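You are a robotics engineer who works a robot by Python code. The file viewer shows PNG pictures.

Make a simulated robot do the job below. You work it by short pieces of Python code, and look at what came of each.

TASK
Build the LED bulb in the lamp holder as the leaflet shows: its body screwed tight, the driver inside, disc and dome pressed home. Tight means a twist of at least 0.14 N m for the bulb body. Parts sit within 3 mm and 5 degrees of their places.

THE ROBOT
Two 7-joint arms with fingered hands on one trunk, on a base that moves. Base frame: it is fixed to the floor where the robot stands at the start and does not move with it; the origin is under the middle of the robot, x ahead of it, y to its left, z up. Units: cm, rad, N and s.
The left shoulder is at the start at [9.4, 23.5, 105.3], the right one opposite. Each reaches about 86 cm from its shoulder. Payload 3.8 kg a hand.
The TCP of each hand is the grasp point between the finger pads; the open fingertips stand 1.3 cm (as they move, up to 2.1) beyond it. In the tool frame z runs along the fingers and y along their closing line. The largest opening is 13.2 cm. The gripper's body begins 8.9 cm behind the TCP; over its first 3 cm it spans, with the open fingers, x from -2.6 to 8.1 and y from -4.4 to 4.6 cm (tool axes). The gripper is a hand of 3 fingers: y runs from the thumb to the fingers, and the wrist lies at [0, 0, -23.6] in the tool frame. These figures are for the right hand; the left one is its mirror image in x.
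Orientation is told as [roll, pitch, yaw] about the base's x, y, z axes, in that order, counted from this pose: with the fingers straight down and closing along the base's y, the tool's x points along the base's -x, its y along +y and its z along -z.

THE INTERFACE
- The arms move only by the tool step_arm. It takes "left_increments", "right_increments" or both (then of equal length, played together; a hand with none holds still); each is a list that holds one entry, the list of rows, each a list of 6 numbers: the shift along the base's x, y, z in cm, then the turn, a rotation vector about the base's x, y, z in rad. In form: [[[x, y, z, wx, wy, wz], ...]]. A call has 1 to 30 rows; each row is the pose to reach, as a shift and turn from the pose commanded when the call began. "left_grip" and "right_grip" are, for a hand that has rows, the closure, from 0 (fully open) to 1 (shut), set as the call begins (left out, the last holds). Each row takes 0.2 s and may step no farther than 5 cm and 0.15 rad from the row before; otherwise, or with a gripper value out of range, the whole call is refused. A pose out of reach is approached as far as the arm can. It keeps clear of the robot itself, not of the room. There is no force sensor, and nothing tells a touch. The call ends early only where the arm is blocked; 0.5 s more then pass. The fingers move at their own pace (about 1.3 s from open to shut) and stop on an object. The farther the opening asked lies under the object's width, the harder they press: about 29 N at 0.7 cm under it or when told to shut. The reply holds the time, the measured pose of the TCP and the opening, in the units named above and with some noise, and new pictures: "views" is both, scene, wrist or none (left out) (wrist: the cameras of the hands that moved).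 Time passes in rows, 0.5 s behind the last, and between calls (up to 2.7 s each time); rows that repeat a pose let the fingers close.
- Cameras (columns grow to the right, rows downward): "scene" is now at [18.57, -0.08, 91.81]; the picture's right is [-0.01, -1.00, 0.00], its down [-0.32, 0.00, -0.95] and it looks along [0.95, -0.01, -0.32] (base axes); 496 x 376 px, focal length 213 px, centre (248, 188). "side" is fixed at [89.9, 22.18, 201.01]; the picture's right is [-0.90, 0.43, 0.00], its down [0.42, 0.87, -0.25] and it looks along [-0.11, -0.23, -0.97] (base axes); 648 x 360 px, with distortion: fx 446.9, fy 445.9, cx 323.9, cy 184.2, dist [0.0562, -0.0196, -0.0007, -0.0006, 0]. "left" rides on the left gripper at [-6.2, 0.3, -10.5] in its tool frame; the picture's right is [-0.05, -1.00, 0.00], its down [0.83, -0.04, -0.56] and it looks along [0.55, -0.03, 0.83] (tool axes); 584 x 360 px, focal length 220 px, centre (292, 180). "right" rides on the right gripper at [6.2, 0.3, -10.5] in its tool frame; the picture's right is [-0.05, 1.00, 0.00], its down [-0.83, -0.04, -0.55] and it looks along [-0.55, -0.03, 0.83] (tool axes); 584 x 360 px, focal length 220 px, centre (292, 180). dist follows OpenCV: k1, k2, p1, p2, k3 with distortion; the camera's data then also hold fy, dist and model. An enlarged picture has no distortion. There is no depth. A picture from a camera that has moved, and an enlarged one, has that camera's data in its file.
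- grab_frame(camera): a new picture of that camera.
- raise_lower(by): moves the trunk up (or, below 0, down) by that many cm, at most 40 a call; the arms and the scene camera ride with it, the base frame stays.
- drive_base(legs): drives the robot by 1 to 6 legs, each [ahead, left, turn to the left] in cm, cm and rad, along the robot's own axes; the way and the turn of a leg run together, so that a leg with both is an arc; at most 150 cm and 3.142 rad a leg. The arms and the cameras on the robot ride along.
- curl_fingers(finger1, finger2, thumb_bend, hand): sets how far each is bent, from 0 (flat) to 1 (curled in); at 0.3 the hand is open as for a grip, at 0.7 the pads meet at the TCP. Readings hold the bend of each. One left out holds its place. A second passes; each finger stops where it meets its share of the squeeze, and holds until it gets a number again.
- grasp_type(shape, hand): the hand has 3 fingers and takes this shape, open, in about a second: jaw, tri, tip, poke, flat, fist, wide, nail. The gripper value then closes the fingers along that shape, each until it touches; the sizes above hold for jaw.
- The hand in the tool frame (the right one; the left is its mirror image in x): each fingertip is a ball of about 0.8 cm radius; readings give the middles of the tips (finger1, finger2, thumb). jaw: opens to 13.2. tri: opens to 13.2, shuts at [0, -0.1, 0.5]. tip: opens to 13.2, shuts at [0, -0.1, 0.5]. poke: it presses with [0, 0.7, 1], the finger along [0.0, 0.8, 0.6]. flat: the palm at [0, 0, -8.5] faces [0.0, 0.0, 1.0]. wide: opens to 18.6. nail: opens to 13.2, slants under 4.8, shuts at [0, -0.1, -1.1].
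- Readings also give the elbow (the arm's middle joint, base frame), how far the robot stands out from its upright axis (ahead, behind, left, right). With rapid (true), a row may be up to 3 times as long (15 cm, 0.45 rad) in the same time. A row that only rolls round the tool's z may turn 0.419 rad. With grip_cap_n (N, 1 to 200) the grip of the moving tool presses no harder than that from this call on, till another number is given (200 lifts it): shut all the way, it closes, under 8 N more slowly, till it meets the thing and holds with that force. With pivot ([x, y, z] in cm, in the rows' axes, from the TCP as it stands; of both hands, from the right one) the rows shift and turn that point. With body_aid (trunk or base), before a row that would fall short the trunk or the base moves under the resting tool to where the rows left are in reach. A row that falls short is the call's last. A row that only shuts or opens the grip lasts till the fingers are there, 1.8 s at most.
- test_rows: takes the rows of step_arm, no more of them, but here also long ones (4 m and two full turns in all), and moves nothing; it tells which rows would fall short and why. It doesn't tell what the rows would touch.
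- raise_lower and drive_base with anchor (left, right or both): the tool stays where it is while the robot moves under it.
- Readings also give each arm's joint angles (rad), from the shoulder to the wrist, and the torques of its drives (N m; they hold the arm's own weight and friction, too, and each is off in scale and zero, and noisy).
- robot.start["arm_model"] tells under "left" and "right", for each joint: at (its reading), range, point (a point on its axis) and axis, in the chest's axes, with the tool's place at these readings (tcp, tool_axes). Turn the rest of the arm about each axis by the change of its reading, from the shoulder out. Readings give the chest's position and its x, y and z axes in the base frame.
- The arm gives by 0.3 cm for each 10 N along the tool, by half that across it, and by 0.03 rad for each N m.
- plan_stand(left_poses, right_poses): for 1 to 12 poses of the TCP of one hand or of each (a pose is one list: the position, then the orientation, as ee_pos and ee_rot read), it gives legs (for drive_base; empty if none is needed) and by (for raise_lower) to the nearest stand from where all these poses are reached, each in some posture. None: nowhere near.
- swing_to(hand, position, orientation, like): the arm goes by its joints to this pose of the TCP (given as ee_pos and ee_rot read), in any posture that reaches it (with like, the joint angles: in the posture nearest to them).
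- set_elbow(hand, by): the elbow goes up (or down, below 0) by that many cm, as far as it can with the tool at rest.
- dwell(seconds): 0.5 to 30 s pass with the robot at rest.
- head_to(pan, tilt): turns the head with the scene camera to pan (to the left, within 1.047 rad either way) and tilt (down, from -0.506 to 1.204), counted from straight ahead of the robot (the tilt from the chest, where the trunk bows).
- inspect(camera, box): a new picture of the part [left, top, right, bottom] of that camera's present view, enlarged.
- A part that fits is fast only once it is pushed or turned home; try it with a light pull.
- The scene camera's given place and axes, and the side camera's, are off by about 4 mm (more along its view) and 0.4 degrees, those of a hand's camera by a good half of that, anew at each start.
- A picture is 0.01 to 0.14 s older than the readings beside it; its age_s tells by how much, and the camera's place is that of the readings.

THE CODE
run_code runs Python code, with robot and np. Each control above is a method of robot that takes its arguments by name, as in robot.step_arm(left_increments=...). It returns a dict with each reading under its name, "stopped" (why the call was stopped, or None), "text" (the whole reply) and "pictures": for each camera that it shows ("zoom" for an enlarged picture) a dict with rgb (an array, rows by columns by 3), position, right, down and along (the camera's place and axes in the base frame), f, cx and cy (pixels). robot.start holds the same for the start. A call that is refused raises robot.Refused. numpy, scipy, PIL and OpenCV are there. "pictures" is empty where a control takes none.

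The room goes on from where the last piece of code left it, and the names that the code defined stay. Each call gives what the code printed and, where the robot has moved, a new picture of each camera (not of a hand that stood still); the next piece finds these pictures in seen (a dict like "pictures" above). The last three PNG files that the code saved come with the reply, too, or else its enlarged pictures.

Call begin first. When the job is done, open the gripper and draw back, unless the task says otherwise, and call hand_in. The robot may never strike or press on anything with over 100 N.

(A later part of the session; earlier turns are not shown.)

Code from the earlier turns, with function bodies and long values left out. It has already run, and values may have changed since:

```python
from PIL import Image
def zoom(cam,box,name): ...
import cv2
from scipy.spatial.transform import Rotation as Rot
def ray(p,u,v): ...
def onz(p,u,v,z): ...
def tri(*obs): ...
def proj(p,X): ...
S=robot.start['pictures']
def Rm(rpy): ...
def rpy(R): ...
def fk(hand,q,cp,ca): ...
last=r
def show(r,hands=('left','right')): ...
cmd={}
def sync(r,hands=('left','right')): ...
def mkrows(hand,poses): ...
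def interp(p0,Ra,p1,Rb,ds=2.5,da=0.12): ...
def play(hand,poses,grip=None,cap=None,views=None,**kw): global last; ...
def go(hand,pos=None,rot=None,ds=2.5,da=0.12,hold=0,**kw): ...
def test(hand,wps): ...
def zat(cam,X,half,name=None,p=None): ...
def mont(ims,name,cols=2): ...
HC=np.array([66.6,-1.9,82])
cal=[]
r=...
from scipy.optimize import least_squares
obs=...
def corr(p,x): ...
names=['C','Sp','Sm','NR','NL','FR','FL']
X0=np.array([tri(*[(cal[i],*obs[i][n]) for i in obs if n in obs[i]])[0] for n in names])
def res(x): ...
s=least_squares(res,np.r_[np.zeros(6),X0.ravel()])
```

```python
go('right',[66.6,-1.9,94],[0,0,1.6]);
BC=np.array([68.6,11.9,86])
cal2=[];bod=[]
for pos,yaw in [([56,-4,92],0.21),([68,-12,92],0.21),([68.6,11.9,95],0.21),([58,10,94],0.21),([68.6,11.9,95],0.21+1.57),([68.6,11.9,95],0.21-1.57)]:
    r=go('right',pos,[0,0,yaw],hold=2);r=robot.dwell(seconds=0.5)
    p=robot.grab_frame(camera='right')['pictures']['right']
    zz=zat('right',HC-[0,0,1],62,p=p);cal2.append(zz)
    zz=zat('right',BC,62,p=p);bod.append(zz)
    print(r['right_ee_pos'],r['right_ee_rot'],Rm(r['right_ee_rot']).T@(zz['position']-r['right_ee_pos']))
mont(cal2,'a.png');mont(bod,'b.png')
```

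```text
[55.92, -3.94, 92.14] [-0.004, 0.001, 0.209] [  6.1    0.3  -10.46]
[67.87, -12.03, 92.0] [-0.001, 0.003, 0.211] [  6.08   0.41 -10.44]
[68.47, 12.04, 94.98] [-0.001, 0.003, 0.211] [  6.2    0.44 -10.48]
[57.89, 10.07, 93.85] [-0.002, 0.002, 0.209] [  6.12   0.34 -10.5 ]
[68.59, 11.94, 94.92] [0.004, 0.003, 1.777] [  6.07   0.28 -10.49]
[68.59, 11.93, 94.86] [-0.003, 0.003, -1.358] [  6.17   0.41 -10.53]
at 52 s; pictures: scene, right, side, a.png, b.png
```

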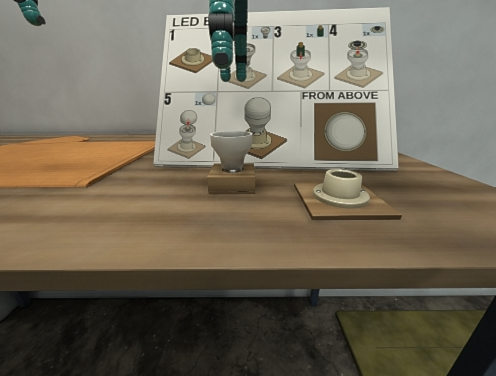

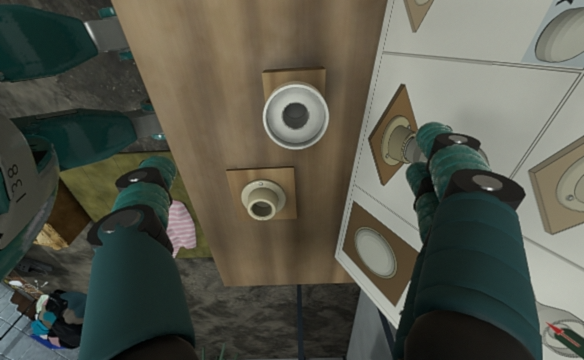

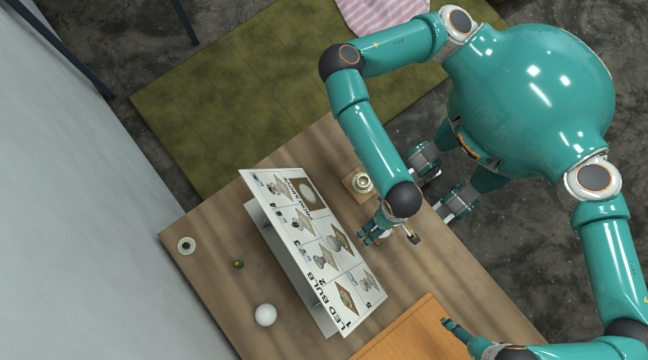

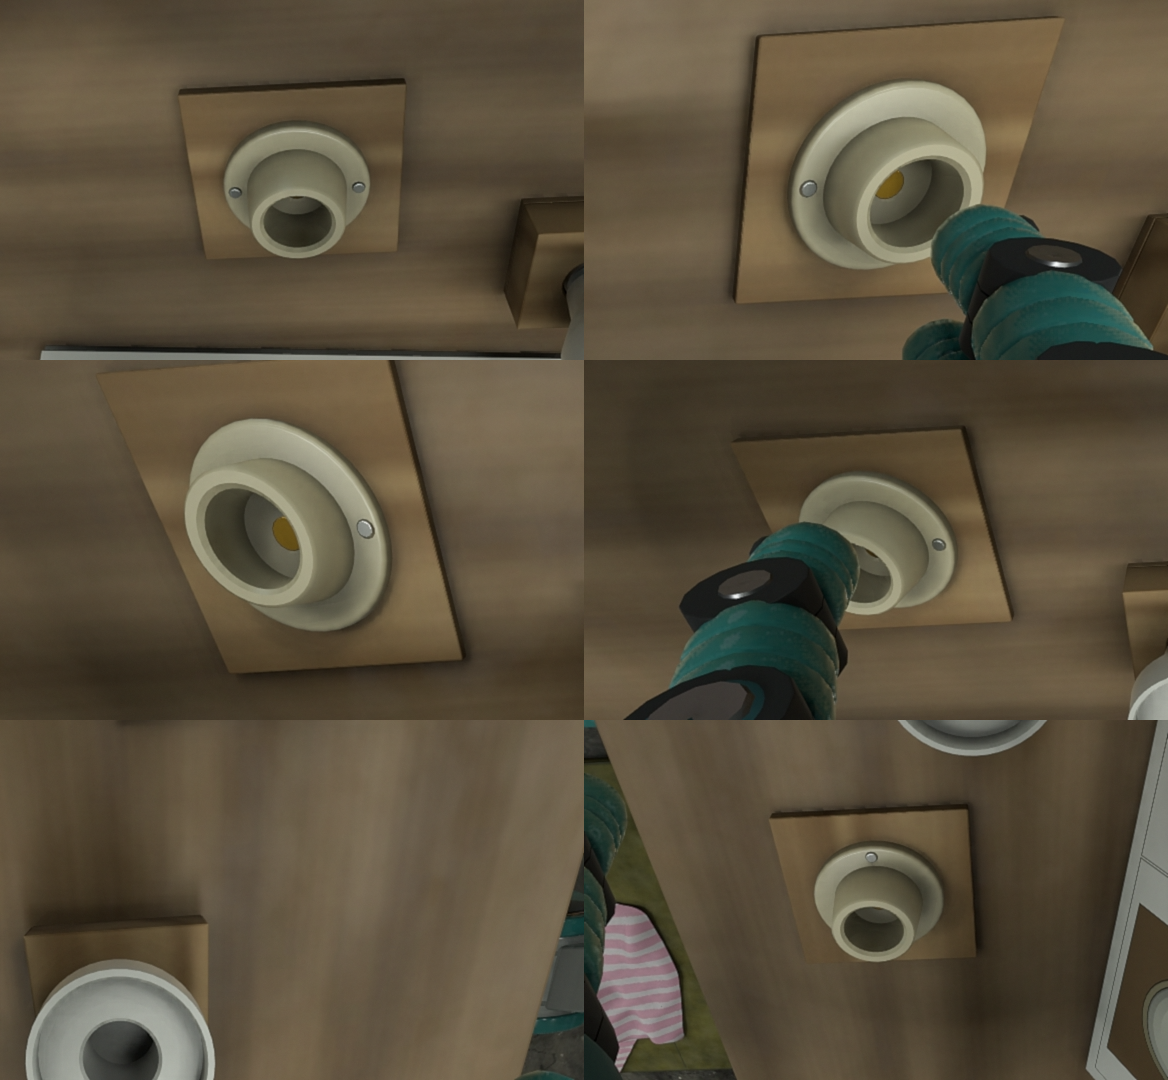

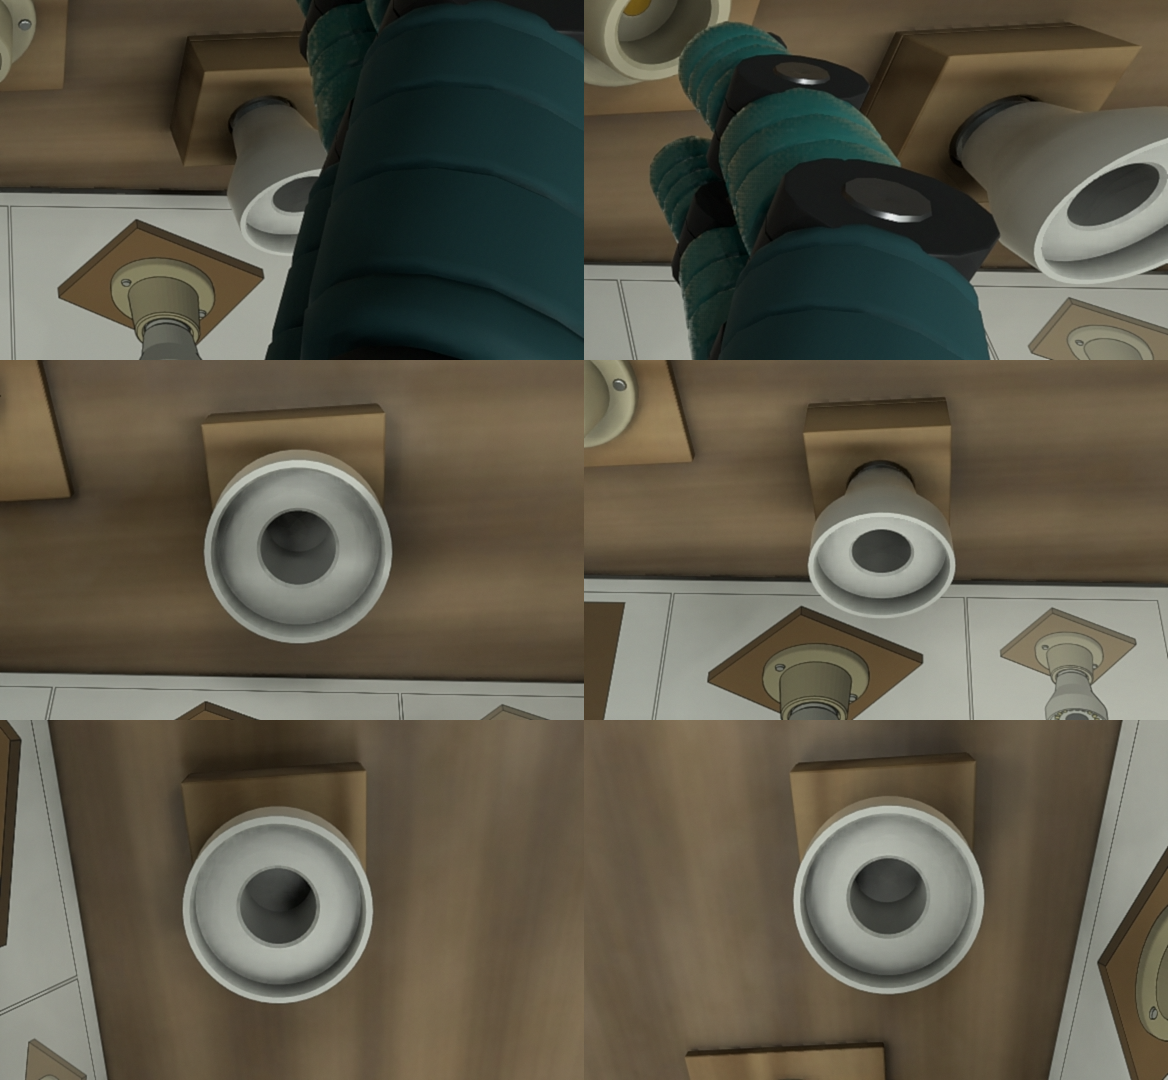

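```python
allv=cal+cal2
obs.update({6:dict(Sp=(359,187),Sm=(235,192.5),NR=(179.5,95),NL=(405.5,84.5),FR=(205,259),FL=(397,251)),
7:dict(Sm=(225,189),NR=(175,37),NL=(479,17),FR=(153,303)),
8:dict(Sp=(365.5,169),NR=(98,16),FR=(231,313),FL=(461,299)),
9:dict(Sp=(355,184.5),NR=(148,82),NL=(377,69),FL=(426,261)),
11:dict(Sp=(287.5,137.5),NL=(186,97),FL=(384,89),FR=(392,237))})
ids=sorted(obs)
def res(x):
    out=list(x[:3]/0.25)+list(x[3:6]/0.005)
    P=x[6:27].reshape(-1,3);D=x[27:].reshape(-1,6)
    for k,i in enumerate(ids):
        q=corr(allv[i],x[:6]+D[k]);out+=list(D[k,:3]/0.04)+list(D[k,3:]/0.002)
        for n,uv in obs[i].items(): out+=list((proj(q,P[names.index(n)])-uv)/0.8)
    return np.array(out)
s=least_squares(res,np.r_[np.zeros(6),X0.ravel(),np.zeros(6*len(ids))])
print(s.x[:3],s.x[3:6]*1000,np.sqrt(np.mean(s.fun[6:]**2)));print(s.x[6:27].reshape(-1,3));print(np.sqrt(np.diag(np.linalg.inv(s.jac.T@s.jac)))[:9]);print(s.x[27:].reshape(-1,6)*[1,1,1,1000,1000,1000])
CALR=s.x[:6].copy()
from scipy.ndimage import map_coordinates,gaussian_filter
def projN(p,X):
    d=np.array(X,float)-np.array(p['position']);z=d@np.array(p['along'])
    return np.c_[p['cx']+p['f']*(d@np.array(p['right']))/z,p['cy']+p['f']*(d@np.array(p['down']))/z]
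def circ(c,rad,th): return np.c_[c[0]+rad*np.cos(th),c[1]+rad*np.sin(th),np.full(len(th),c[2])]
def draw(p,circles,col=(255,0,0)):
    im=np.ascontiguousarray(p['rgb'].copy())
    for c,rad in circles:
        for u,v in projN(p,circ(c,rad,np.linspace(0,2*np.pi,48,endpoint=False))):
            if 0<=u<im.shape[1]-1 and 0<=v<im.shape[0]-1: im[int(v):int(v)+2,int(u):int(u)+2]=col
    return im
def fitcirc(views,fix={},x0=None):
    # views: list of (p, [(u,v),...]) points on one level circle
    def f(x):
        x=x.copy()
        for k in fix:x[k]=fix[k]
        return np.array([np.hypot(*(onz(p,u,v,x[2])[:2]-x[:2]))-x[3] for p,pts in views for u,v in pts])
    s=least_squares(f,np.array(x0,float));x=s.x.copy()
    for k in fix:x[k]=fix[k]
    return x,round(float(np.sqrt(np.mean(s.fun**2))),3)
B=[corr(b,CALR) for b in bod]
print('body rim',fitcirc([(B[2],[(204,191),(392,190),(298,283),(298,100)]),(B[3],[(224,204),(372,203),(298,153),(298,257)]),(B[4],[(182.5,190),(373,190),(278,283),(278,96)]),(B[5],[(209.5,179),(400.5,179),(305,86),(305,274)])],x0=[68.6,11.9,87,2.7]))
print('body bore',fitcirc([(B[2],[(260,187),(336,187),(298,151),(298,224)]),(B[3],[(269,191),(327,191),(298,170),(298,213)]),(B[4],[(240,186),(316,186),(278,149),(278,224)]),(B[5],[(266,176),(343,176),(305,138),(305,215)])],x0=[68.6,11.9,86,1.2]))
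A=[corr(b,CALR) for b in allv]
print('holder mouth',fitcirc([(A[0],[(251,194),(350,194),(301,147),(301,241)]),(A[6],[(263,222),(332,220),(298,196),(298,247)]),(A[2],[(234,180),(333,180),(284,128),(284,228)]),(A[11],[(260,209),(319,209),(290,186),(290,232)])],x0=[66.7,-1.7,83,1.4]))
```

```text
[0.05 0.23 0.14] [ 1.06 -2.12  1.26] 0.5996930680454531
[[66.76 -1.64 81.61]
 [66.21  0.9  81.62]
 [67.32 -4.17 81.63]
 [63.37 -6.94 80.83]
 [61.48  1.77 80.88]
 [72.05 -5.02 80.95]
 [70.14  3.65 80.94]]
[0.05 0.14 0.21 0.   0.   0.   0.02 0.02 0.26]
[[-0.02  0.02  0.02 -1.15 -0.33 -2.49]
 [ 0.02 -0.07  0.03  3.62  0.45  0.86]
 [ 0.03  0.01  0.01 -0.13  0.39  2.52]
 [-0.01  0.03  0.02 -2.59 -0.57 -0.98]
 [ 0.03  0.01 -0.03  0.11  1.82 -0.6 ]
 [-0.01  0.03 -0.03 -1.06 -1.12  2.09]
 [-0.   -0.01 -0.01  0.36  0.52 -0.56]
 [ 0.01 -0.01 -0.01  0.71  0.44  0.72]
 [-0.01  0.    0.01 -1.    0.11 -0.1 ]
 [ 0.    0.01 -0.01 -0.42 -0.2  -0.42]
 [-0.03 -0.02  0.    1.73 -1.85 -0.84]]
body rim (array([68.91, 12.11, 87.51,  2.7 ]), 0.084)
body bore (array([68.91, 12.11, 86.66,  1.13]), 0.079)
holder mouth (array([66.76, -1.63, 83.67,  1.35]), 0.046)
at 52 s; pictures: none, as the robot has not moved
```

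```python
r=go('right',[68.9,12.1,95],[0,0,0.21])
ps=robot.grab_frame(camera='scene')['pictures']['scene']
z1=zat('scene',[68.9,12.1,84],36,p=ps);z2=zat('scene',[66.76,-1.64,82.5],36,p=ps)
mont([z1,z2,draw(z1,[([68.91,12.11,87.4],2.7)]),draw(z2,[([66.76,-1.64,83.6],1.35)])],'a.png')
print({k:v for k,v in z1.items() if k not in('rgb','r')})
```

```text
{'position': array([41.56,  3.84, 91.12]), 'right': array([ 0.21, -0.98,  0.  ]), 'down': array([-0.38, -0.08, -0.92]), 'along': array([ 0.9 ,  0.19, -0.39]), 'f': 1113.5, 'cx': 339.4, 'cy': 360.3, 'age_s': 0.041}
at 55 s; pictures: scene, right, side, a.png
```

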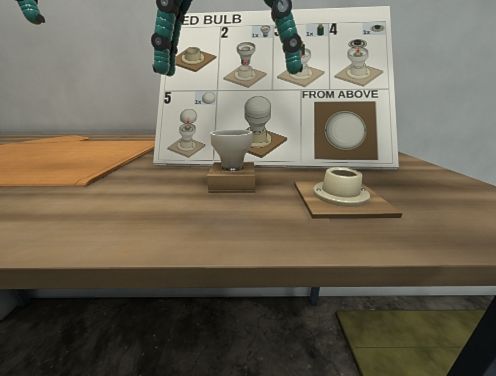

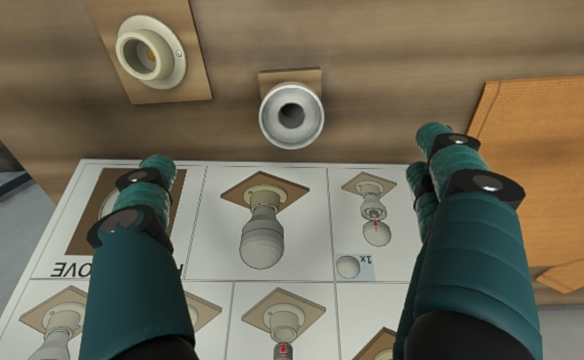

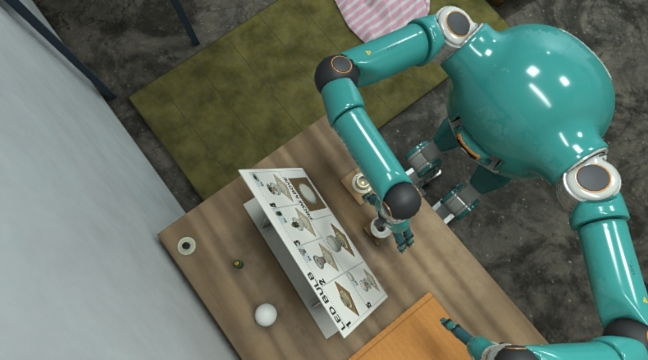

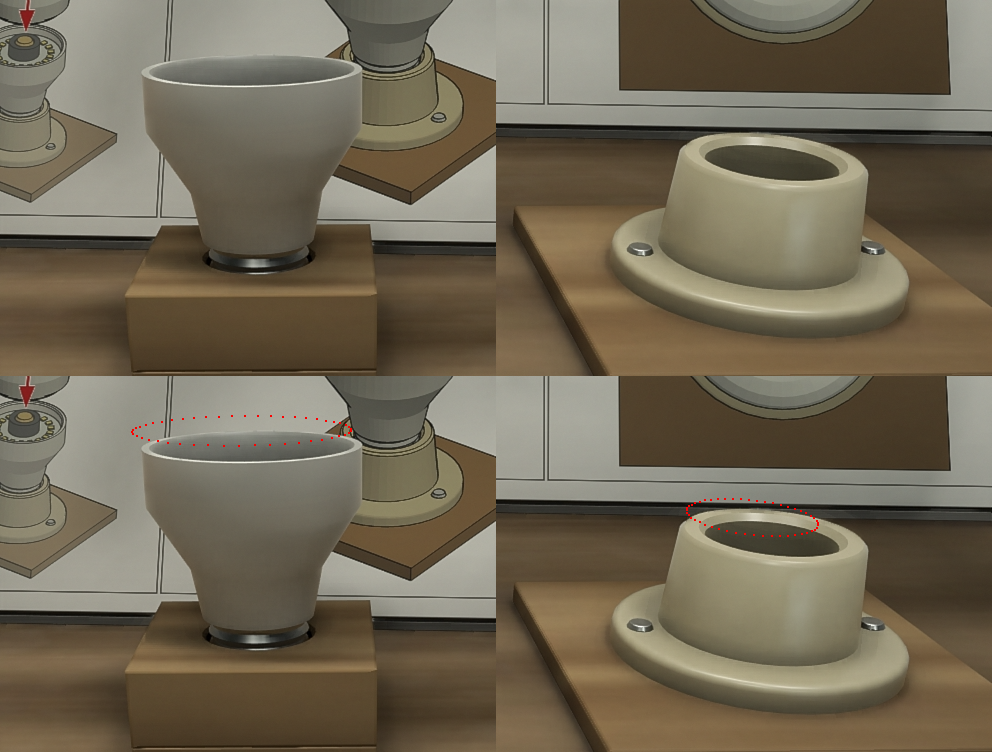

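```python
ims=[]
r=go('right',[67,6,93],[0,0,0.21])
for sh in ['tri','jaw']:
    r=robot.grasp_type(shape=sh,hand='right');print(sh,r['right_fingertips'])
    for g in [0.4,0.6,0.85]:
        r=go('right',grip=g,hold=2);print(g,r['right_gripper_width'],r['right_bend'],r['right_fingertips'])
        if g>0.5:
            z=zat('scene',[67,6,95],60);z['pos']=r['right_ee_pos'];z['rot']=r['right_ee_rot'];z['tips']=r['right_fingertips'];ims.append(z)
def tipsW(r,h='right'): return np.array(r[h+'_ee_pos'])+np.array(r[h+'_fingertips'])@Rm(r[h+'_ee_rot']).T
out=[]
for z in ims:
    T=np.array(z['pos'])+np.array(z['tips'])@Rm(z['rot']).T
    im=np.ascontiguousarray(z['rgb'].copy())
    for t in T:
        u,v=proj(z,t);d=(t-z['position'])@z['along']
        cv2.circle(im,(int(u),int(v)),int(0.8*z['f']/d),(255,0,0),1)
    out.append(im)
mont(out,'a.png')
```

```text
tri [[1.22, 7.34, 0.54], [-1.2, 7.4, 0.47], [0.06, -7.4, 0.48]]
0.4 7.73 [0.47, 0.47, 0.47] [[1.2, 4.72, 0.54], [-1.26, 4.63, 0.48], [-0.09, -4.79, 0.43]]
0.6 5.26 [0.54, 0.54, 0.54] [[1.15, 3.45, 0.51], [-1.19, 3.37, 0.51], [-0.03, -3.62, 0.4]]
0.85 1.91 [0.64, 0.64, 0.64] [[1.16, 1.82, 0.55], [-1.25, 1.86, 0.52], [0.0, -1.96, 0.37]]
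jaw [[1.18, 7.18, 0.56], [-1.19, 7.29, 0.61], [0.0, -7.14, 0.49]]
0.4 7.81 [0.46, 0.46, 0.47] [[1.19, 4.66, 0.67], [-1.24, 4.69, 0.61], [-0.01, -4.91, 0.36]]
0.6 5.25 [0.54, 0.54, 0.54] [[1.1, 3.33, 0.52], [-1.18, 3.4, 0.54], [0.03, -3.56, 0.36]]
0.85 2.01 [0.64, 0.64, 0.64] [[1.22, 1.76, 0.52], [-1.15, 1.72, 0.57], [-0.01, -1.92, 0.37]]
at 68 s; pictures: scene, right, side, a.png
```

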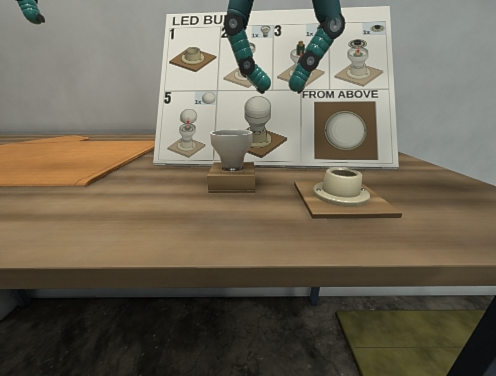

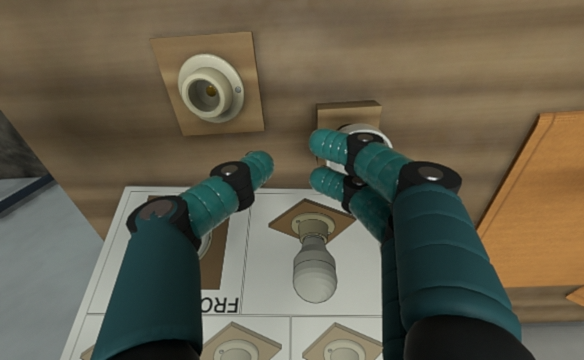

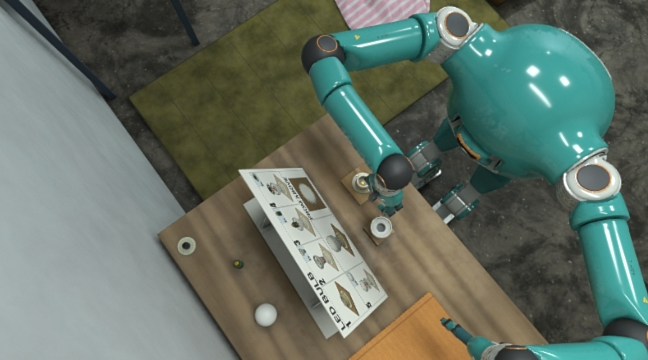

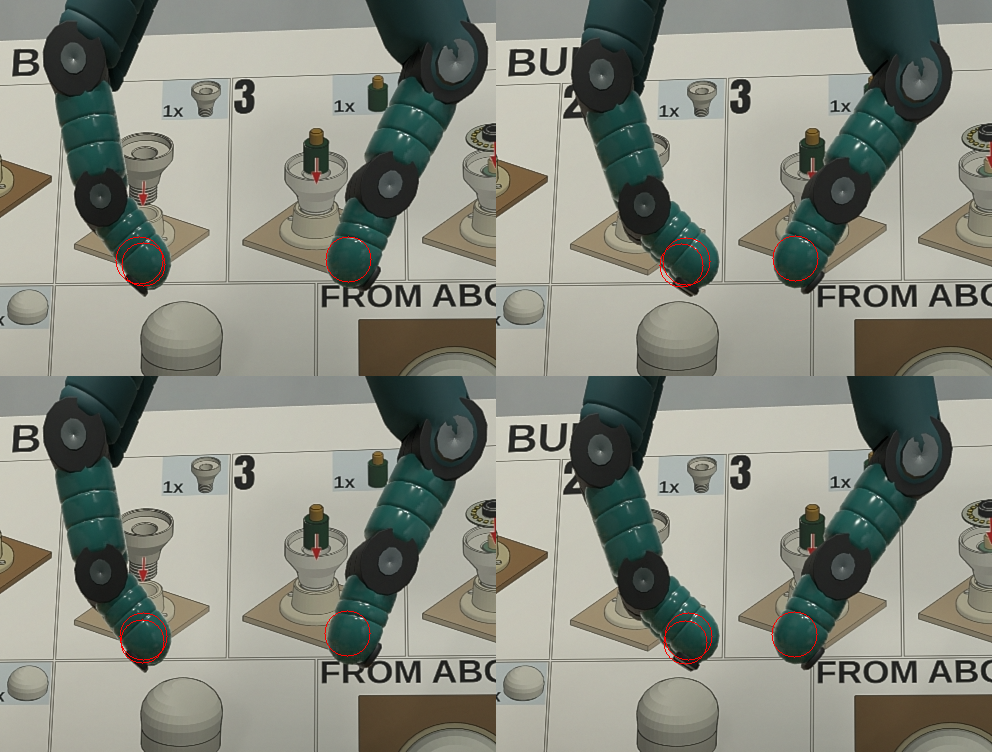

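```python
def settle(hand,pos,rot=None,n=2,tol=0.04,**kw):
    # go to pos, then trim by the measured pose
    Rt=cmd[hand][1] if rot is None else (Rm(rot) if np.ndim(rot)==1 else rot)
    r=go(hand,pos,Rt,hold=1,**kw)
    for i in range(n):
        e=np.array(pos)-np.array(r[hand+'_ee_pos'])
        if np.linalg.norm(e)<tol or np.linalg.norm(e)>0.6: break
        r=go(hand,cmd[hand][0]+e,hold=1)
    return r
r=go('right',[68.9,12.1,91],[0,0,0.21],grip=0.35,hold=2)
r=settle('right',[68.88,12.08,86.85],[0,0,0.21],ds=1.0);show(r,['right'])
z1=zat('scene',[68.9,12.1,85],45);z2=zat('right',[68.9,12.1,87],100)
mont([z1,draw(corr(z2,CALR),[([68.91,12.11,87.4],2.7)])],'a.png')
```

```text
t 71.0 stopped None base [23.25, -0.25, 0.211] chest [28.12, 1.05, 104.59] out [60.7, 28.0, 55.4, 32.5]
right pos [68.85, 11.93, 86.72] rot [0.0, 0.003, 0.206] w 8.38 
  q [2.19, 0.691, -1.384, 1.684, 1.749, -1.527, -0.101] tq [15.13, 4.79, 5.98, -1.19, -0.16, 0.32, -0.02] elb [69.47, -17.97, 111.03]
at 71 s; pictures: scene, right, side, a.png
```

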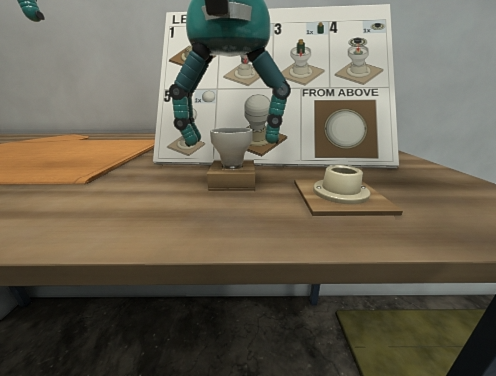

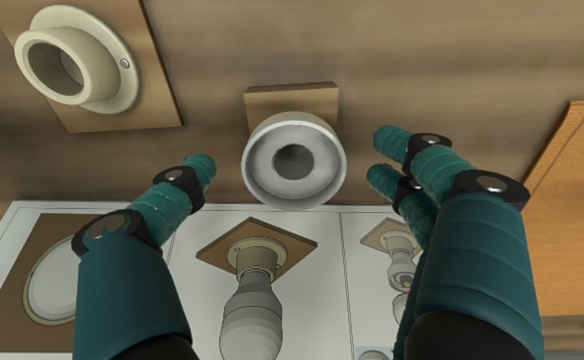

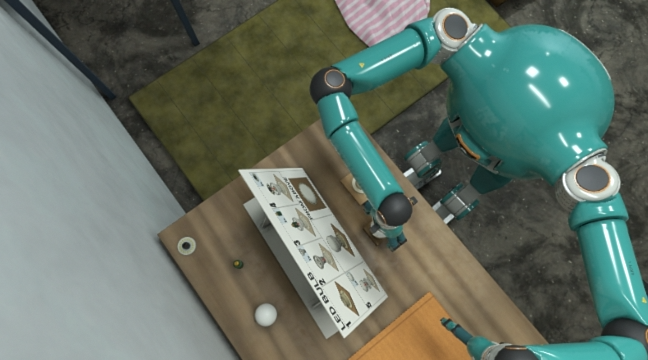

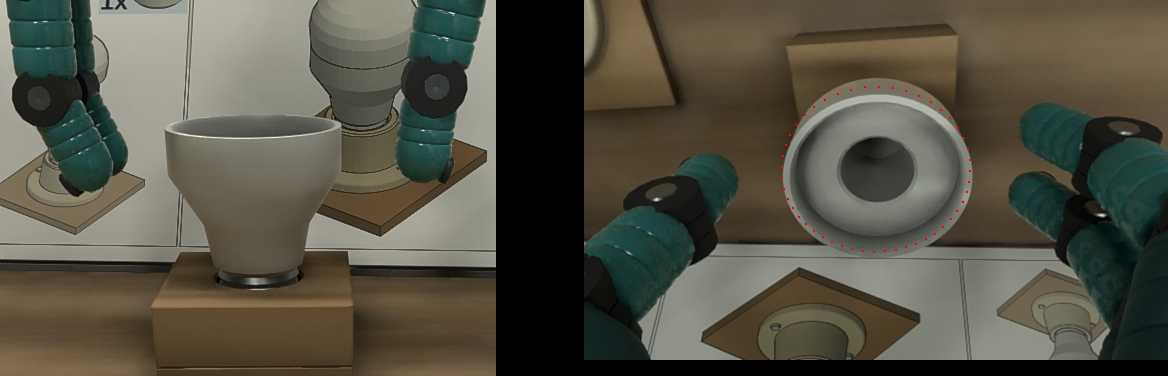

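```python
print('cmd',cmd['right'][0])
for i in range(8):
    r=robot.dwell(seconds=0.5)
    p=robot.grab_frame(camera='right')['pictures']['right']
    o=fk('right',r['right_joint angles'],r['chest position'],r['chest axes'])
    print(r['right_ee_pos'],r['right_ee_rot'],'cam',p['position'],np.round(p['along'],4).tolist(),'fk',o[0],r['chest position'],r['right_joint torques'][-1],r['right_fingertips'])
z2=zat('right',[68.9,12.1,87],100)
mont([draw(corr(z2,CALR),[([68.91,12.11,87.4],2.7)])],'a.png',1)
```

```text
cmd [68.95 11.95 86.71]
[68.84, 11.94, 86.73] [0.0, 0.003, 0.206] cam [62.97 11.11 97.29] [0.5441, 0.0853, -0.8347] fk [68.96 11.99 86.63] [28.11, 1.06, 104.59] -0.03 [[1.26, 5.06, 0.46], [-1.24, 5.1, 0.55], [-0.01, -5.25, 0.33]]
[68.84, 11.95, 86.73] [0.0, 0.003, 0.206] cam [62.97 11.12 97.3 ] [0.5442, 0.0854, -0.8346] fk [68.88 12.05 86.61] [28.11, 1.06, 104.59] 0.0 [[1.26, 5.06, 0.46], [-1.24, 5.1, 0.55], [-0.01, -5.25, 0.33]]
[68.84, 11.95, 86.73] [0.0, 0.003, 0.206] cam [62.96 11.12 97.29] [0.5442, 0.0854, -0.8346] fk [68.88 12.05 86.61] [28.11, 1.06, 104.59] 0.01 [[1.26, 5.06, 0.46], [-1.24, 5.1, 0.55], [-0.01, -5.25, 0.33]]
[68.84, 11.95, 86.73] [0.0, 0.003, 0.206] cam [62.96 11.12 97.29] [0.5441, 0.0854, -0.8346] fk [68.88 12.05 86.61] [28.11, 1.06, 104.59] -0.03 [[1.26, 5.06, 0.46], [-1.24, 5.1, 0.55], [-0.01, -5.25, 0.33]]
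[68.84, 11.95, 86.73] [0.0, 0.003, 0.206] cam [62.97 11.12 97.29] [0.5442, 0.0854, -0.8346] fk [68.88 12.05 86.61] [28.11, 1.06, 104.59] -0.02 [[1.26, 5.06, 0.46], [-1.24, 5.1, 0.55], [-0.01, -5.25, 0.33]]
[68.84, 11.95, 86.73] [0.0, 0.003, 0.206] cam [62.97 11.12 97.29] [0.5442, 0.0854, -0.8346] fk [68.88 12.05 86.61] [28.11, 1.06, 104.59] -0.01 [[1.26, 5.06, 0.46], [-1.24, 5.1, 0.55], [-0.01, -5.25, 0.33]]
[68.84, 11.95, 86.73] [0.0, 0.003, 0.206] cam [62.97 11.12 97.29] [0.5442, 0.0853, -0.8346] fk [68.88 12.05 86.61] [28.11, 1.06, 104.59] -0.02 [[1.26, 5.06, 0.46], [-1.24, 5.1, 0.55], [-0.01, -5.25, 0.33]]
[68.84, 11.95, 86.73] [0.0, 0.003, 0.206] cam [62.97 11.12 97.29] [0.5442, 0.0854, -0.8346] fk [68.88 12.05 86.61] [28.11, 1.06, 104.59] 0.0 [[1.26, 5.06, 0.46], [-1.24, 5.1, 0.55], [-0.01, -5.25, 0.33]]
at 75 s; pictures: scene, side, a.png
```

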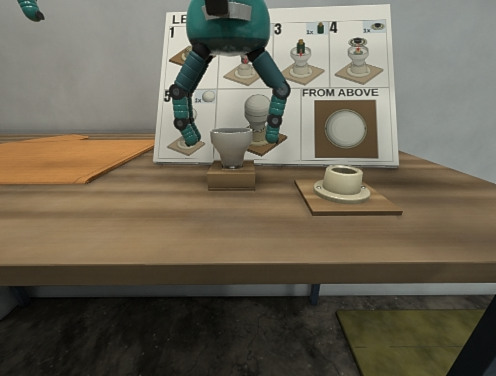

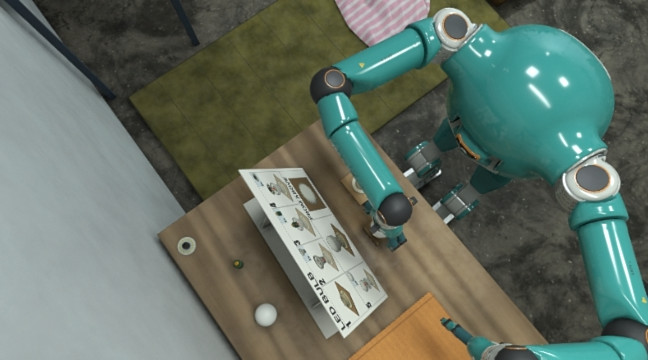

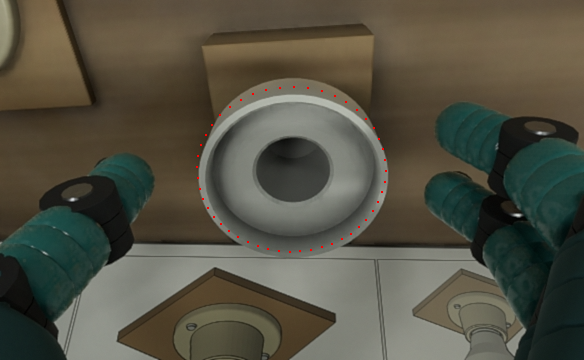

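```python
pg=robot.grab_frame(camera='right')['pictures']['right']
# camera axes in tool frame, from the start picture
Rs=Rm(robot.start['right_ee_rot']);ps0=S['right']
ACs=np.mean([Rm(c['rot']).T@np.array([c['right'],c['down'],c['along']]).T for c in cal],0)
U,_,Vt=np.linalg.svd(ACs);AC=U@Vt;print(np.round(AC,4).tolist())
OC=np.array([6.2,0.32,-10.5])
def toolpose(p):
    A=np.array([p['right'],p['down'],p['along']]).T;R=A@AC.T
    return np.array(p['position'])-R@OC,R
tp,tR=toolpose(z2);print(tp,rpy(tR)*1000)
T=tp+np.array([[1.2,5.08,0.5],[-1.2,5.08,0.5],[0,-5.2,0.4]])@tR.T
for q in (z2,corr(z2,CALR)): print(projN(q,T))
q=corr(z2,CALR)
rimpts=[(199,177),(388,177),(293,95),(293,259)]
print(fitcirc([(q,rimpts)],fix={3:2.7},x0=[68.9,12.1,87.4,2.7]))
for b,pts in [(B[2],[(204,191),(392,190),(298,283),(298,100)]),(B[3],[(224,204),(372,203),(298,153),(298,257)]),(B[4],[(182.5,190),(373,190),(278,283),(278,96)]),(B[5],[(209.5,179),(400.5,179),(305,86),(305,274)])]:
    print(fitcirc([(b,pts)],fix={3:2.7},x0=[68.9,12.1,87.4,2.7]),toolpose(b)[0])
im=draw(q,[])
for t in T:
    u,v=proj(q,t);d=(t-q['position'])@q['along'];cv2.circle(im,(int(u),int(v)),int(0.8*q['f']/d),(255,0,0),1)
Image.fromarray(im).resize((1168,720),Image.LANCZOS).save('a.png')
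```

```text
[[-0.0518, -0.8306, -0.5544], [0.9987, -0.0431, -0.0288], [0.0, -0.5552, 0.8317]]
[69.05 12.08 86.76] [  0.25   5.13 207.61]
[[458.73 129.01]
 [445.39 196.6 ]
 [127.76 180.83]]
[[459.82 120.58]
 [446.41 189.87]
 [125.14 174.1 ]]
(array([69.07, 12.2 , 87.57,  2.7 ]), 0.009)
(array([68.85, 12.16, 87.55,  2.7 ]), 0.004) [68.7  12.21 94.97]
(array([69.  , 12.16, 87.34,  2.7 ]), 0.035) [58.2  10.19 93.84]
(array([68.93, 12.18, 87.54,  2.7 ]), 0.005) [68.55 12.32 94.91]
(array([69.01, 11.96, 87.54,  2.7 ]), 0.005) [68.76 11.64 94.91]
at 75 s; pictures: a.png
```

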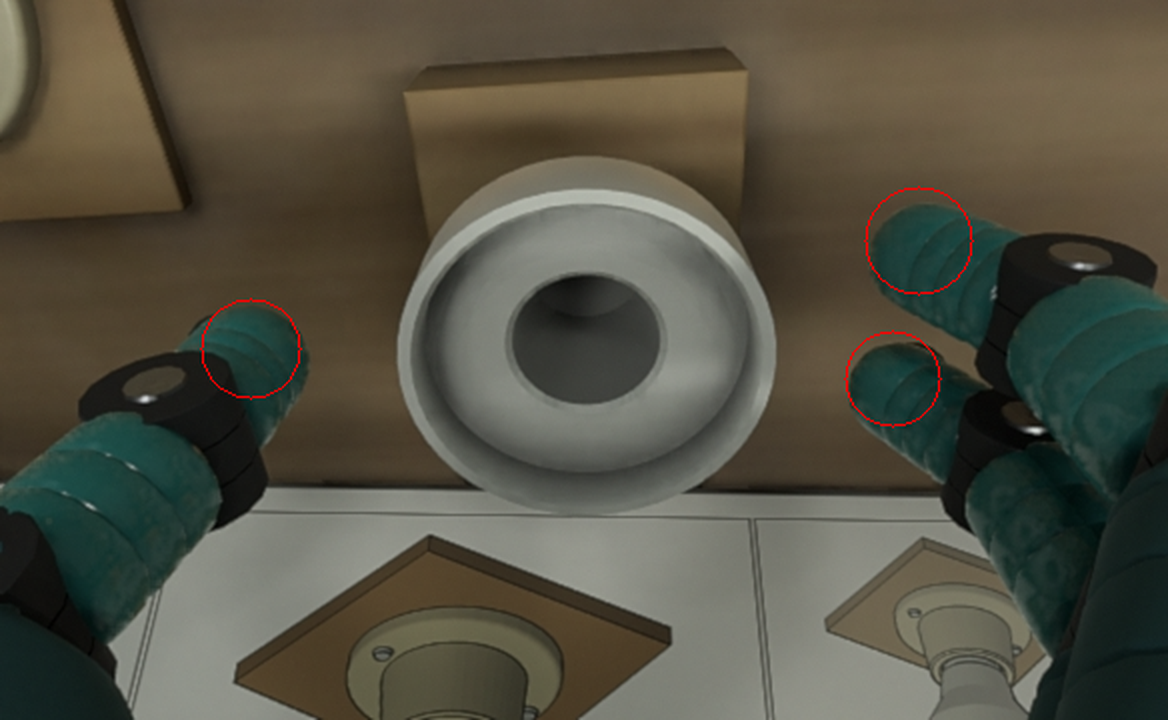

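```python
tipobs=np.array([[463,128],[450,197],[127,179]])
def res2(x):
    q=corr(z2,x[:6]);P=x[6:27].reshape(-1,3)
    return np.r_[res(x),((projN(q,T)-tipobs)/2.5).ravel(),(P[3:,2].mean()-80.45)/0.15]
s=least_squares(res2,s.x)
print(s.x[:3],s.x[3:6]*1000,s.fun[-7:]);print(s.x[6:27].reshape(-1,3));CALR=s.x[:6].copy();print(AC@CALR[:3])
B=[corr(b,CALR) for b in bod];A=[corr(b,CALR) for b in allv]
print('body rim',fitcirc([(B[2],[(204,191),(392,190),(298,283),(298,100)]),(B[3],[(224,204),(372,203),(298,153),(298,257)]),(B[4],[(182.5,190),(373,190),(278,283),(278,96)]),(B[5],[(209.5,179),(400.5,179),(305,86),(305,274)]),(corr(z2,CALR),rimpts)],x0=[68.6,11.9,87,2.7]))
print('holder mouth',fitcirc([(A[0],[(251,194),(350,194),(301,147),(301,241)]),(A[6],[(263,222),(332,220),(298,196),(298,247)]),(A[2],[(234,180),(333,180),(284,128),(284,228)]),(A[11],[(260,209),(319,209),(290,186),(290,232)])],x0=[66.7,-1.7,83,1.4]))
c,_=fitcirc([(corr(z2,CALR),rimpts)],fix={3:2.7},x0=[68.9,12.1,87.4,2.7]);print('rim in tool',tR.T@(c[:3]-tp))
```

```text
[0.03 0.03 0.37] [ 0.4  -1.39  0.95] [ 0.26 -1.01 -0.18 -0.61 -1.83  0.2   0.8 ]
[[66.76 -1.64 81.27]
 [66.21  0.9  81.3 ]
 [67.32 -4.17 81.3 ]
 [63.37 -6.95 80.5 ]
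 [61.46  1.76 80.55]
 [72.06 -5.03 80.62]
 [70.14  3.66 80.62]]
[-0.23  0.02  0.29]
body rim (array([68.93, 12.12, 87.23,  2.7 ]), 0.09)
holder mouth (array([66.76, -1.63, 83.35,  1.35]), 0.051)
rim in tool [-0.01  0.11 -0.52]
at 75 s; pictures: none, as the robot has not moved
```

```python
r=go('right',cmd['right'][0]+[0,0,0.1],hold=1)
r=go('right',grip=1.0,cap=12,hold=8);show(r,['right']);print(r['right_fingertips'])
z1=zat('scene',[68.9,12.1,85],45)
P_body=cmd['right'][0].copy()
r=go('right',cmd['right'][0]+[0,0,1.2],ds=0.3,hold=1);show(r,['right'])
z2=zat('scene',[68.9,12.1,85],45)
mont([z1,z2],'a.png')
```

```text
t 78.9 stopped None base [23.25, -0.25, 0.211] chest [28.12, 1.06, 104.59] out [60.7, 28.0, 55.4, 32.5]
right pos [68.83, 11.93, 86.84] rot [0.0, 0.003, 0.206] w 4.63 
  q [2.192, 0.691, -1.384, 1.682, 1.751, -1.529, -0.101] tq [15.48, 4.53, 6.09, -1.43, -0.11, 0.23, -0.02] elb [69.47, -17.97, 111.03]
[[1.21, 2.96, 0.47], [-1.19, 2.94, 0.54], [0.03, -3.45, 0.38]]
t 80.1 stopped None base [23.25, -0.25, 0.211] chest [27.95, 1.06, 104.87] out [60.7, 28.0, 55.4, 32.4]
right pos [68.9, 12.1, 88.0] rot [0.0, 0.003, 0.206] w 4.6 
  q [2.211, 0.691, -1.386, 1.674, 1.772, -1.534, -0.108] tq [16.11, 4.99, 6.49, -1.29, -0.02, 0.2, 0.04] elb [69.23, -17.8, 112.33]
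at 80 s; pictures: scene, right, side, a.png
```

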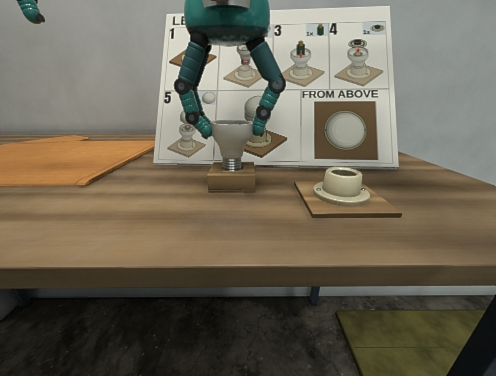

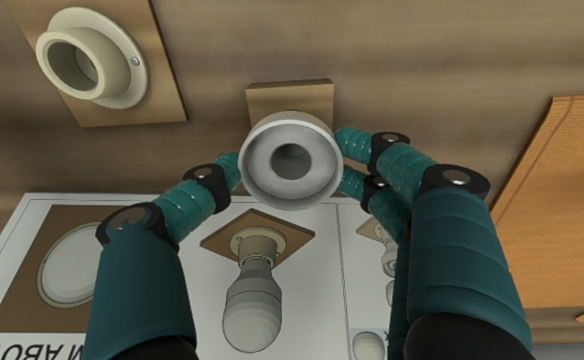

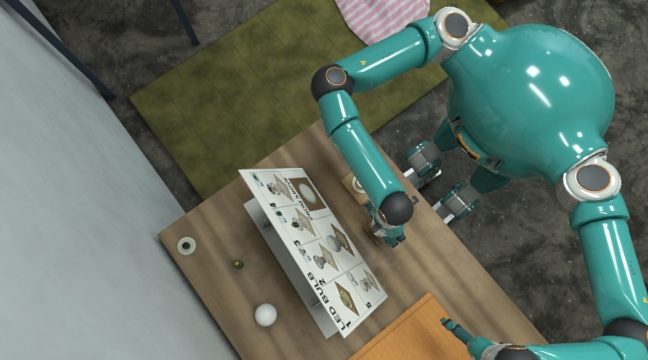

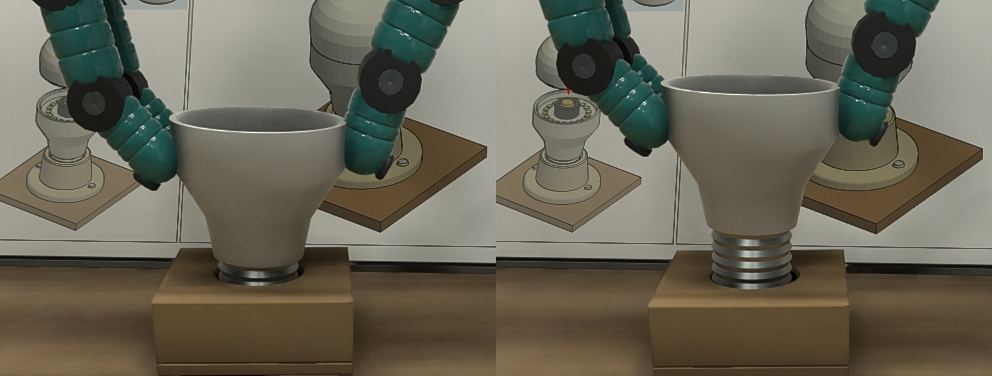

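```python
r=go('right',cmd['right'][0]+[0,0,4],ds=0.8)
r=go('right',[66.76,-1.64,91.5],ds=2,hold=2)
vs=[]
for yaw in [0.21-np.pi/2,0.21,0.21+np.pi/2,0.21+2.85]:
    r=go('right',rot=[0,0,yaw],hold=3)
    z=zat('scene',[66.76,-1.64,87.3],55);z['r']=r;z['cmd']=[cmd['right'][0].copy(),cmd['right'][1].copy()];vs.append(z);print(r['right_ee_pos'],r['right_ee_rot'],r['right_joint angles'][-1],r['right_joint torques'][-1],r['right_fingertips'],z['position'])
mont(vs,'a.png')
```

```text
[66.93, -1.57, 91.63] [-0.004, 0.002, -1.356] 1.433 -0.06 [[1.21, 2.96, 0.47], [-1.19, 2.94, 0.54], [0.03, -3.45, 0.38]] [41.63  3.85 91.72]
[66.76, -1.68, 91.59] [-0.003, 0.004, 0.209] -0.108 0.04 [[1.21, 2.96, 0.47], [-1.19, 2.94, 0.54], [0.03, -3.45, 0.38]] [41.56  3.84 91.07]
[66.81, -1.52, 91.42] [0.003, 0.002, 1.778] -1.651 0.05 [[1.21, 2.96, 0.47], [-1.19, 2.94, 0.54], [0.03, -3.45, 0.38]] [41.54  3.83 91.  ]
[66.74, -1.55, 91.41] [0.001, 0.003, 3.064] -2.918 0.03 [[1.21, 2.96, 0.47], [-1.19, 2.94, 0.54], [0.03, -3.45, 0.38]] [41.61  3.85 91.51]
at 97 s; pictures: scene, right, side, a.png
```

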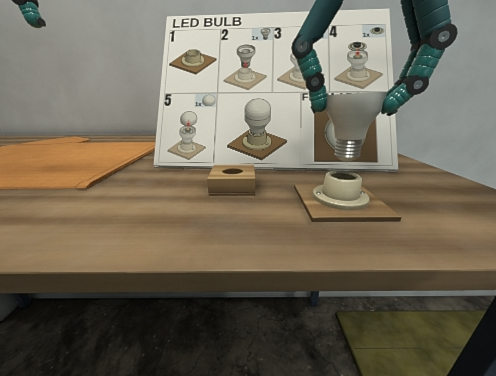

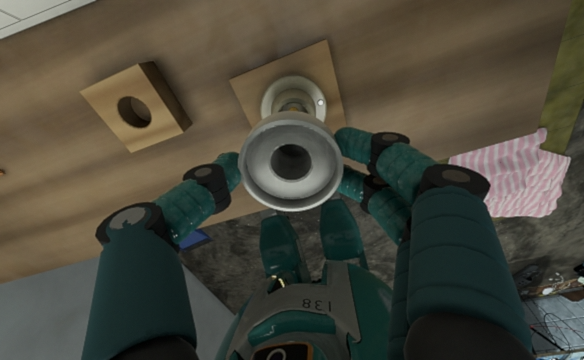

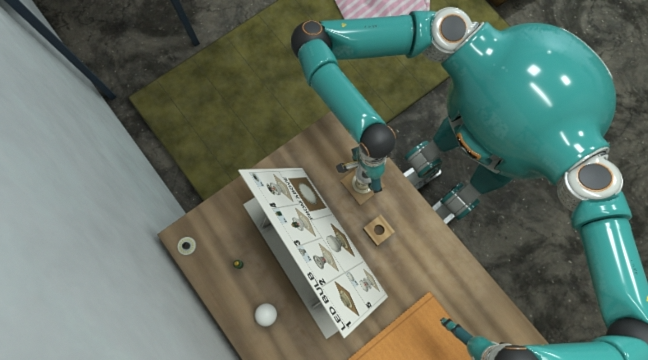

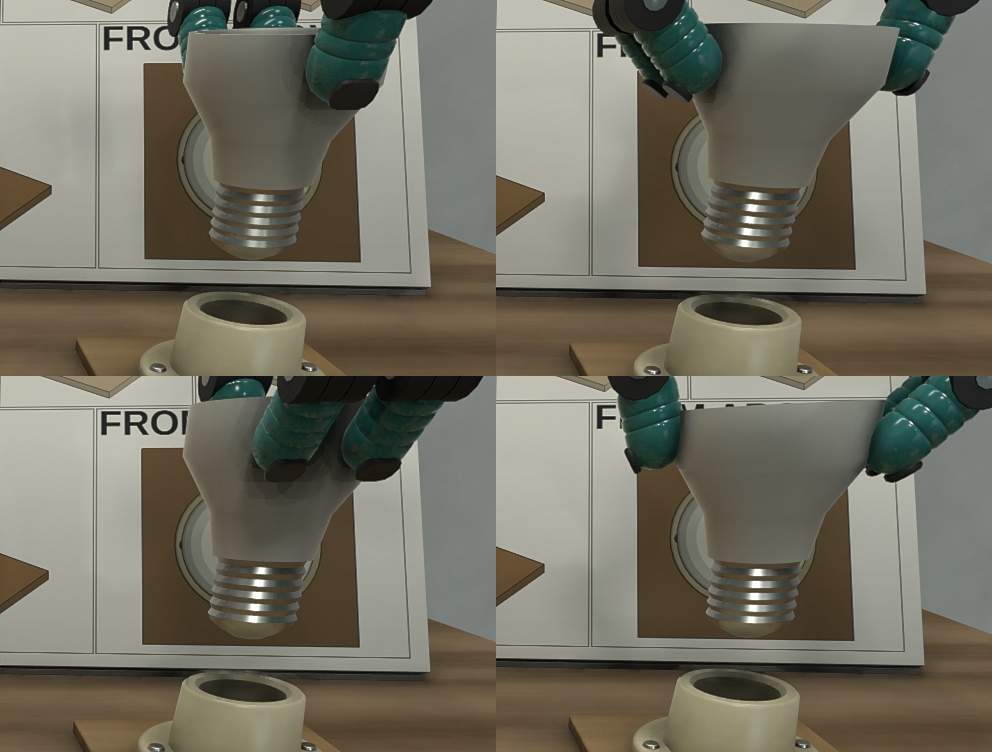

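```python
def upright(p,X,w=8,z0=82,z1=93,sc=50,grid=True):
    X=np.array(X,float);d=X-np.array(p['position']);d[2]=0;d/=np.linalg.norm(d);e=np.array([d[1],-d[0],0])
    us=(np.arange(int(w*sc))-w*sc/2)/sc;zs=z1-np.arange(int((z1-z0)*sc))/sc
    G=X[None,None]*[1,1,0]+us[None,:,None]*e+zs[:,None,None]*np.array([0,0,1.])
    uv=projN(p,G.reshape(-1,3)).reshape(len(zs),len(us),2).astype(np.float32)
    im=cv2.remap(p['rgb'],uv[...,0],uv[...,1],cv2.INTER_CUBIC)
    if grid:
        im[::4,len(us)//2]=(255,0,0)
        for z in range(int(np.ceil(z0)),int(z1)+1):
            y=int((z1-z)*sc)
            if 0<=y<len(zs): im[y,:14]=(255,0,0);cv2.putText(im,str(z),(16,y+4),0,0.4,(255,0,0),1)
    return im
def topdown(p,X,w=8,sc=50,grid=True):
    # x up, y left
    X=np.array(X,float);a=(np.arange(int(w*sc))-w*sc/2)/sc
    G=X[None,None]+a[:,None,None]*np.array([-1.,0,0])+a[None,:,None]*np.array([0,-1.,0])
    uv=projN(p,G.reshape(-1,3)).reshape(len(a),len(a),2).astype(np.float32)
    im=cv2.remap(p['rgb'],uv[...,0],uv[...,1],cv2.INTER_CUBIC)
    if grid: im[::4,len(a)//2]=(255,0,0);im[len(a)//2,::4]=(255,0,0)
    return im
HX=np.array([66.76,-1.64,83.35])
mont([upright(z,HX,w=7,sc=42) for z in vs],'a.png',4)
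```

```text
at 97 s; pictures: a.png
```

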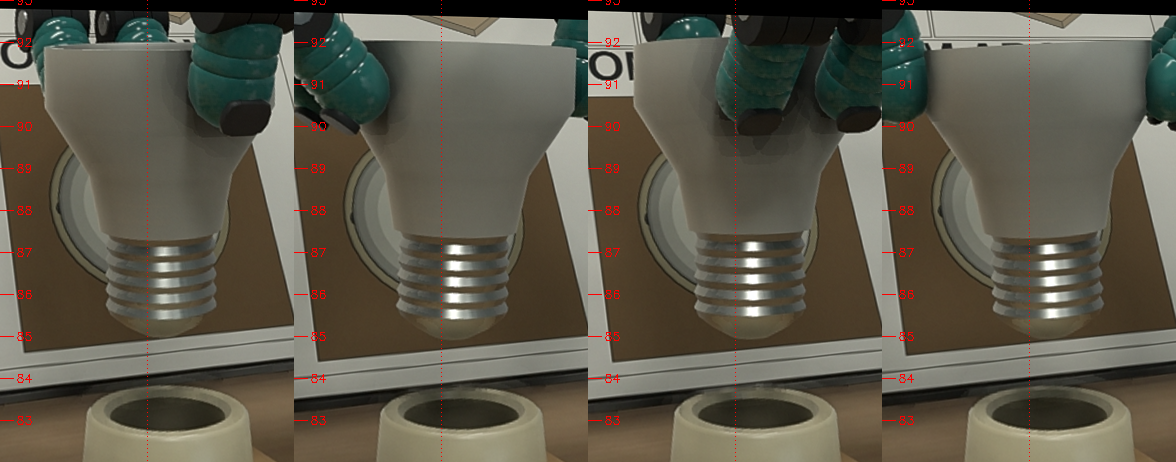

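```python
# part frame in the tool: origin on the part's axis at TCP level, z along the part's axis
def partpose(xy,z,yaw,off,ax):
    ax=np.array(ax,float);ax/=np.linalg.norm(ax)
    Rp=Rot.align_vectors([ax],[[0,0,1.]])[0].as_matrix()
    R=Rm([0,0,yaw])@Rp.T
    return np.array([xy[0],xy[1],z])-R@np.array(off,float),R
BO=[0,-0.11,0];BA=[0,0.035,1]
HXY=np.array([66.75,-1.75])
p,R=partpose(HXY,89.9,3.06,BO,BA)
r=go('right',p,R,ds=0.5,hold=3);show(r,['right'])
z1=zat('scene',[66.76,-1.64,86],55);z2=zat('right',HX,90)
mont([upright(z1,HX,w=9,z0=80,z1=91.5,sc=50),z2],'a.png')
```

```text
t 98.4 stopped None base [23.25, -0.25, 0.211] chest [27.95, 0.94, 105.21] out [60.7, 28.0, 55.5, 47.1]
right pos [66.63, -1.84, 89.89] rot [-0.031, 0.005, 3.061] w 4.58 
  q [1.932, 1.086, -1.056, 2.128, 1.738, -1.684, -2.923] tq [12.17, 4.09, 5.63, -1.09, -0.21, 0.29, 0.0] elb [67.46, -32.16, 108.74]
at 98 s; pictures: scene, right, side, a.png
```

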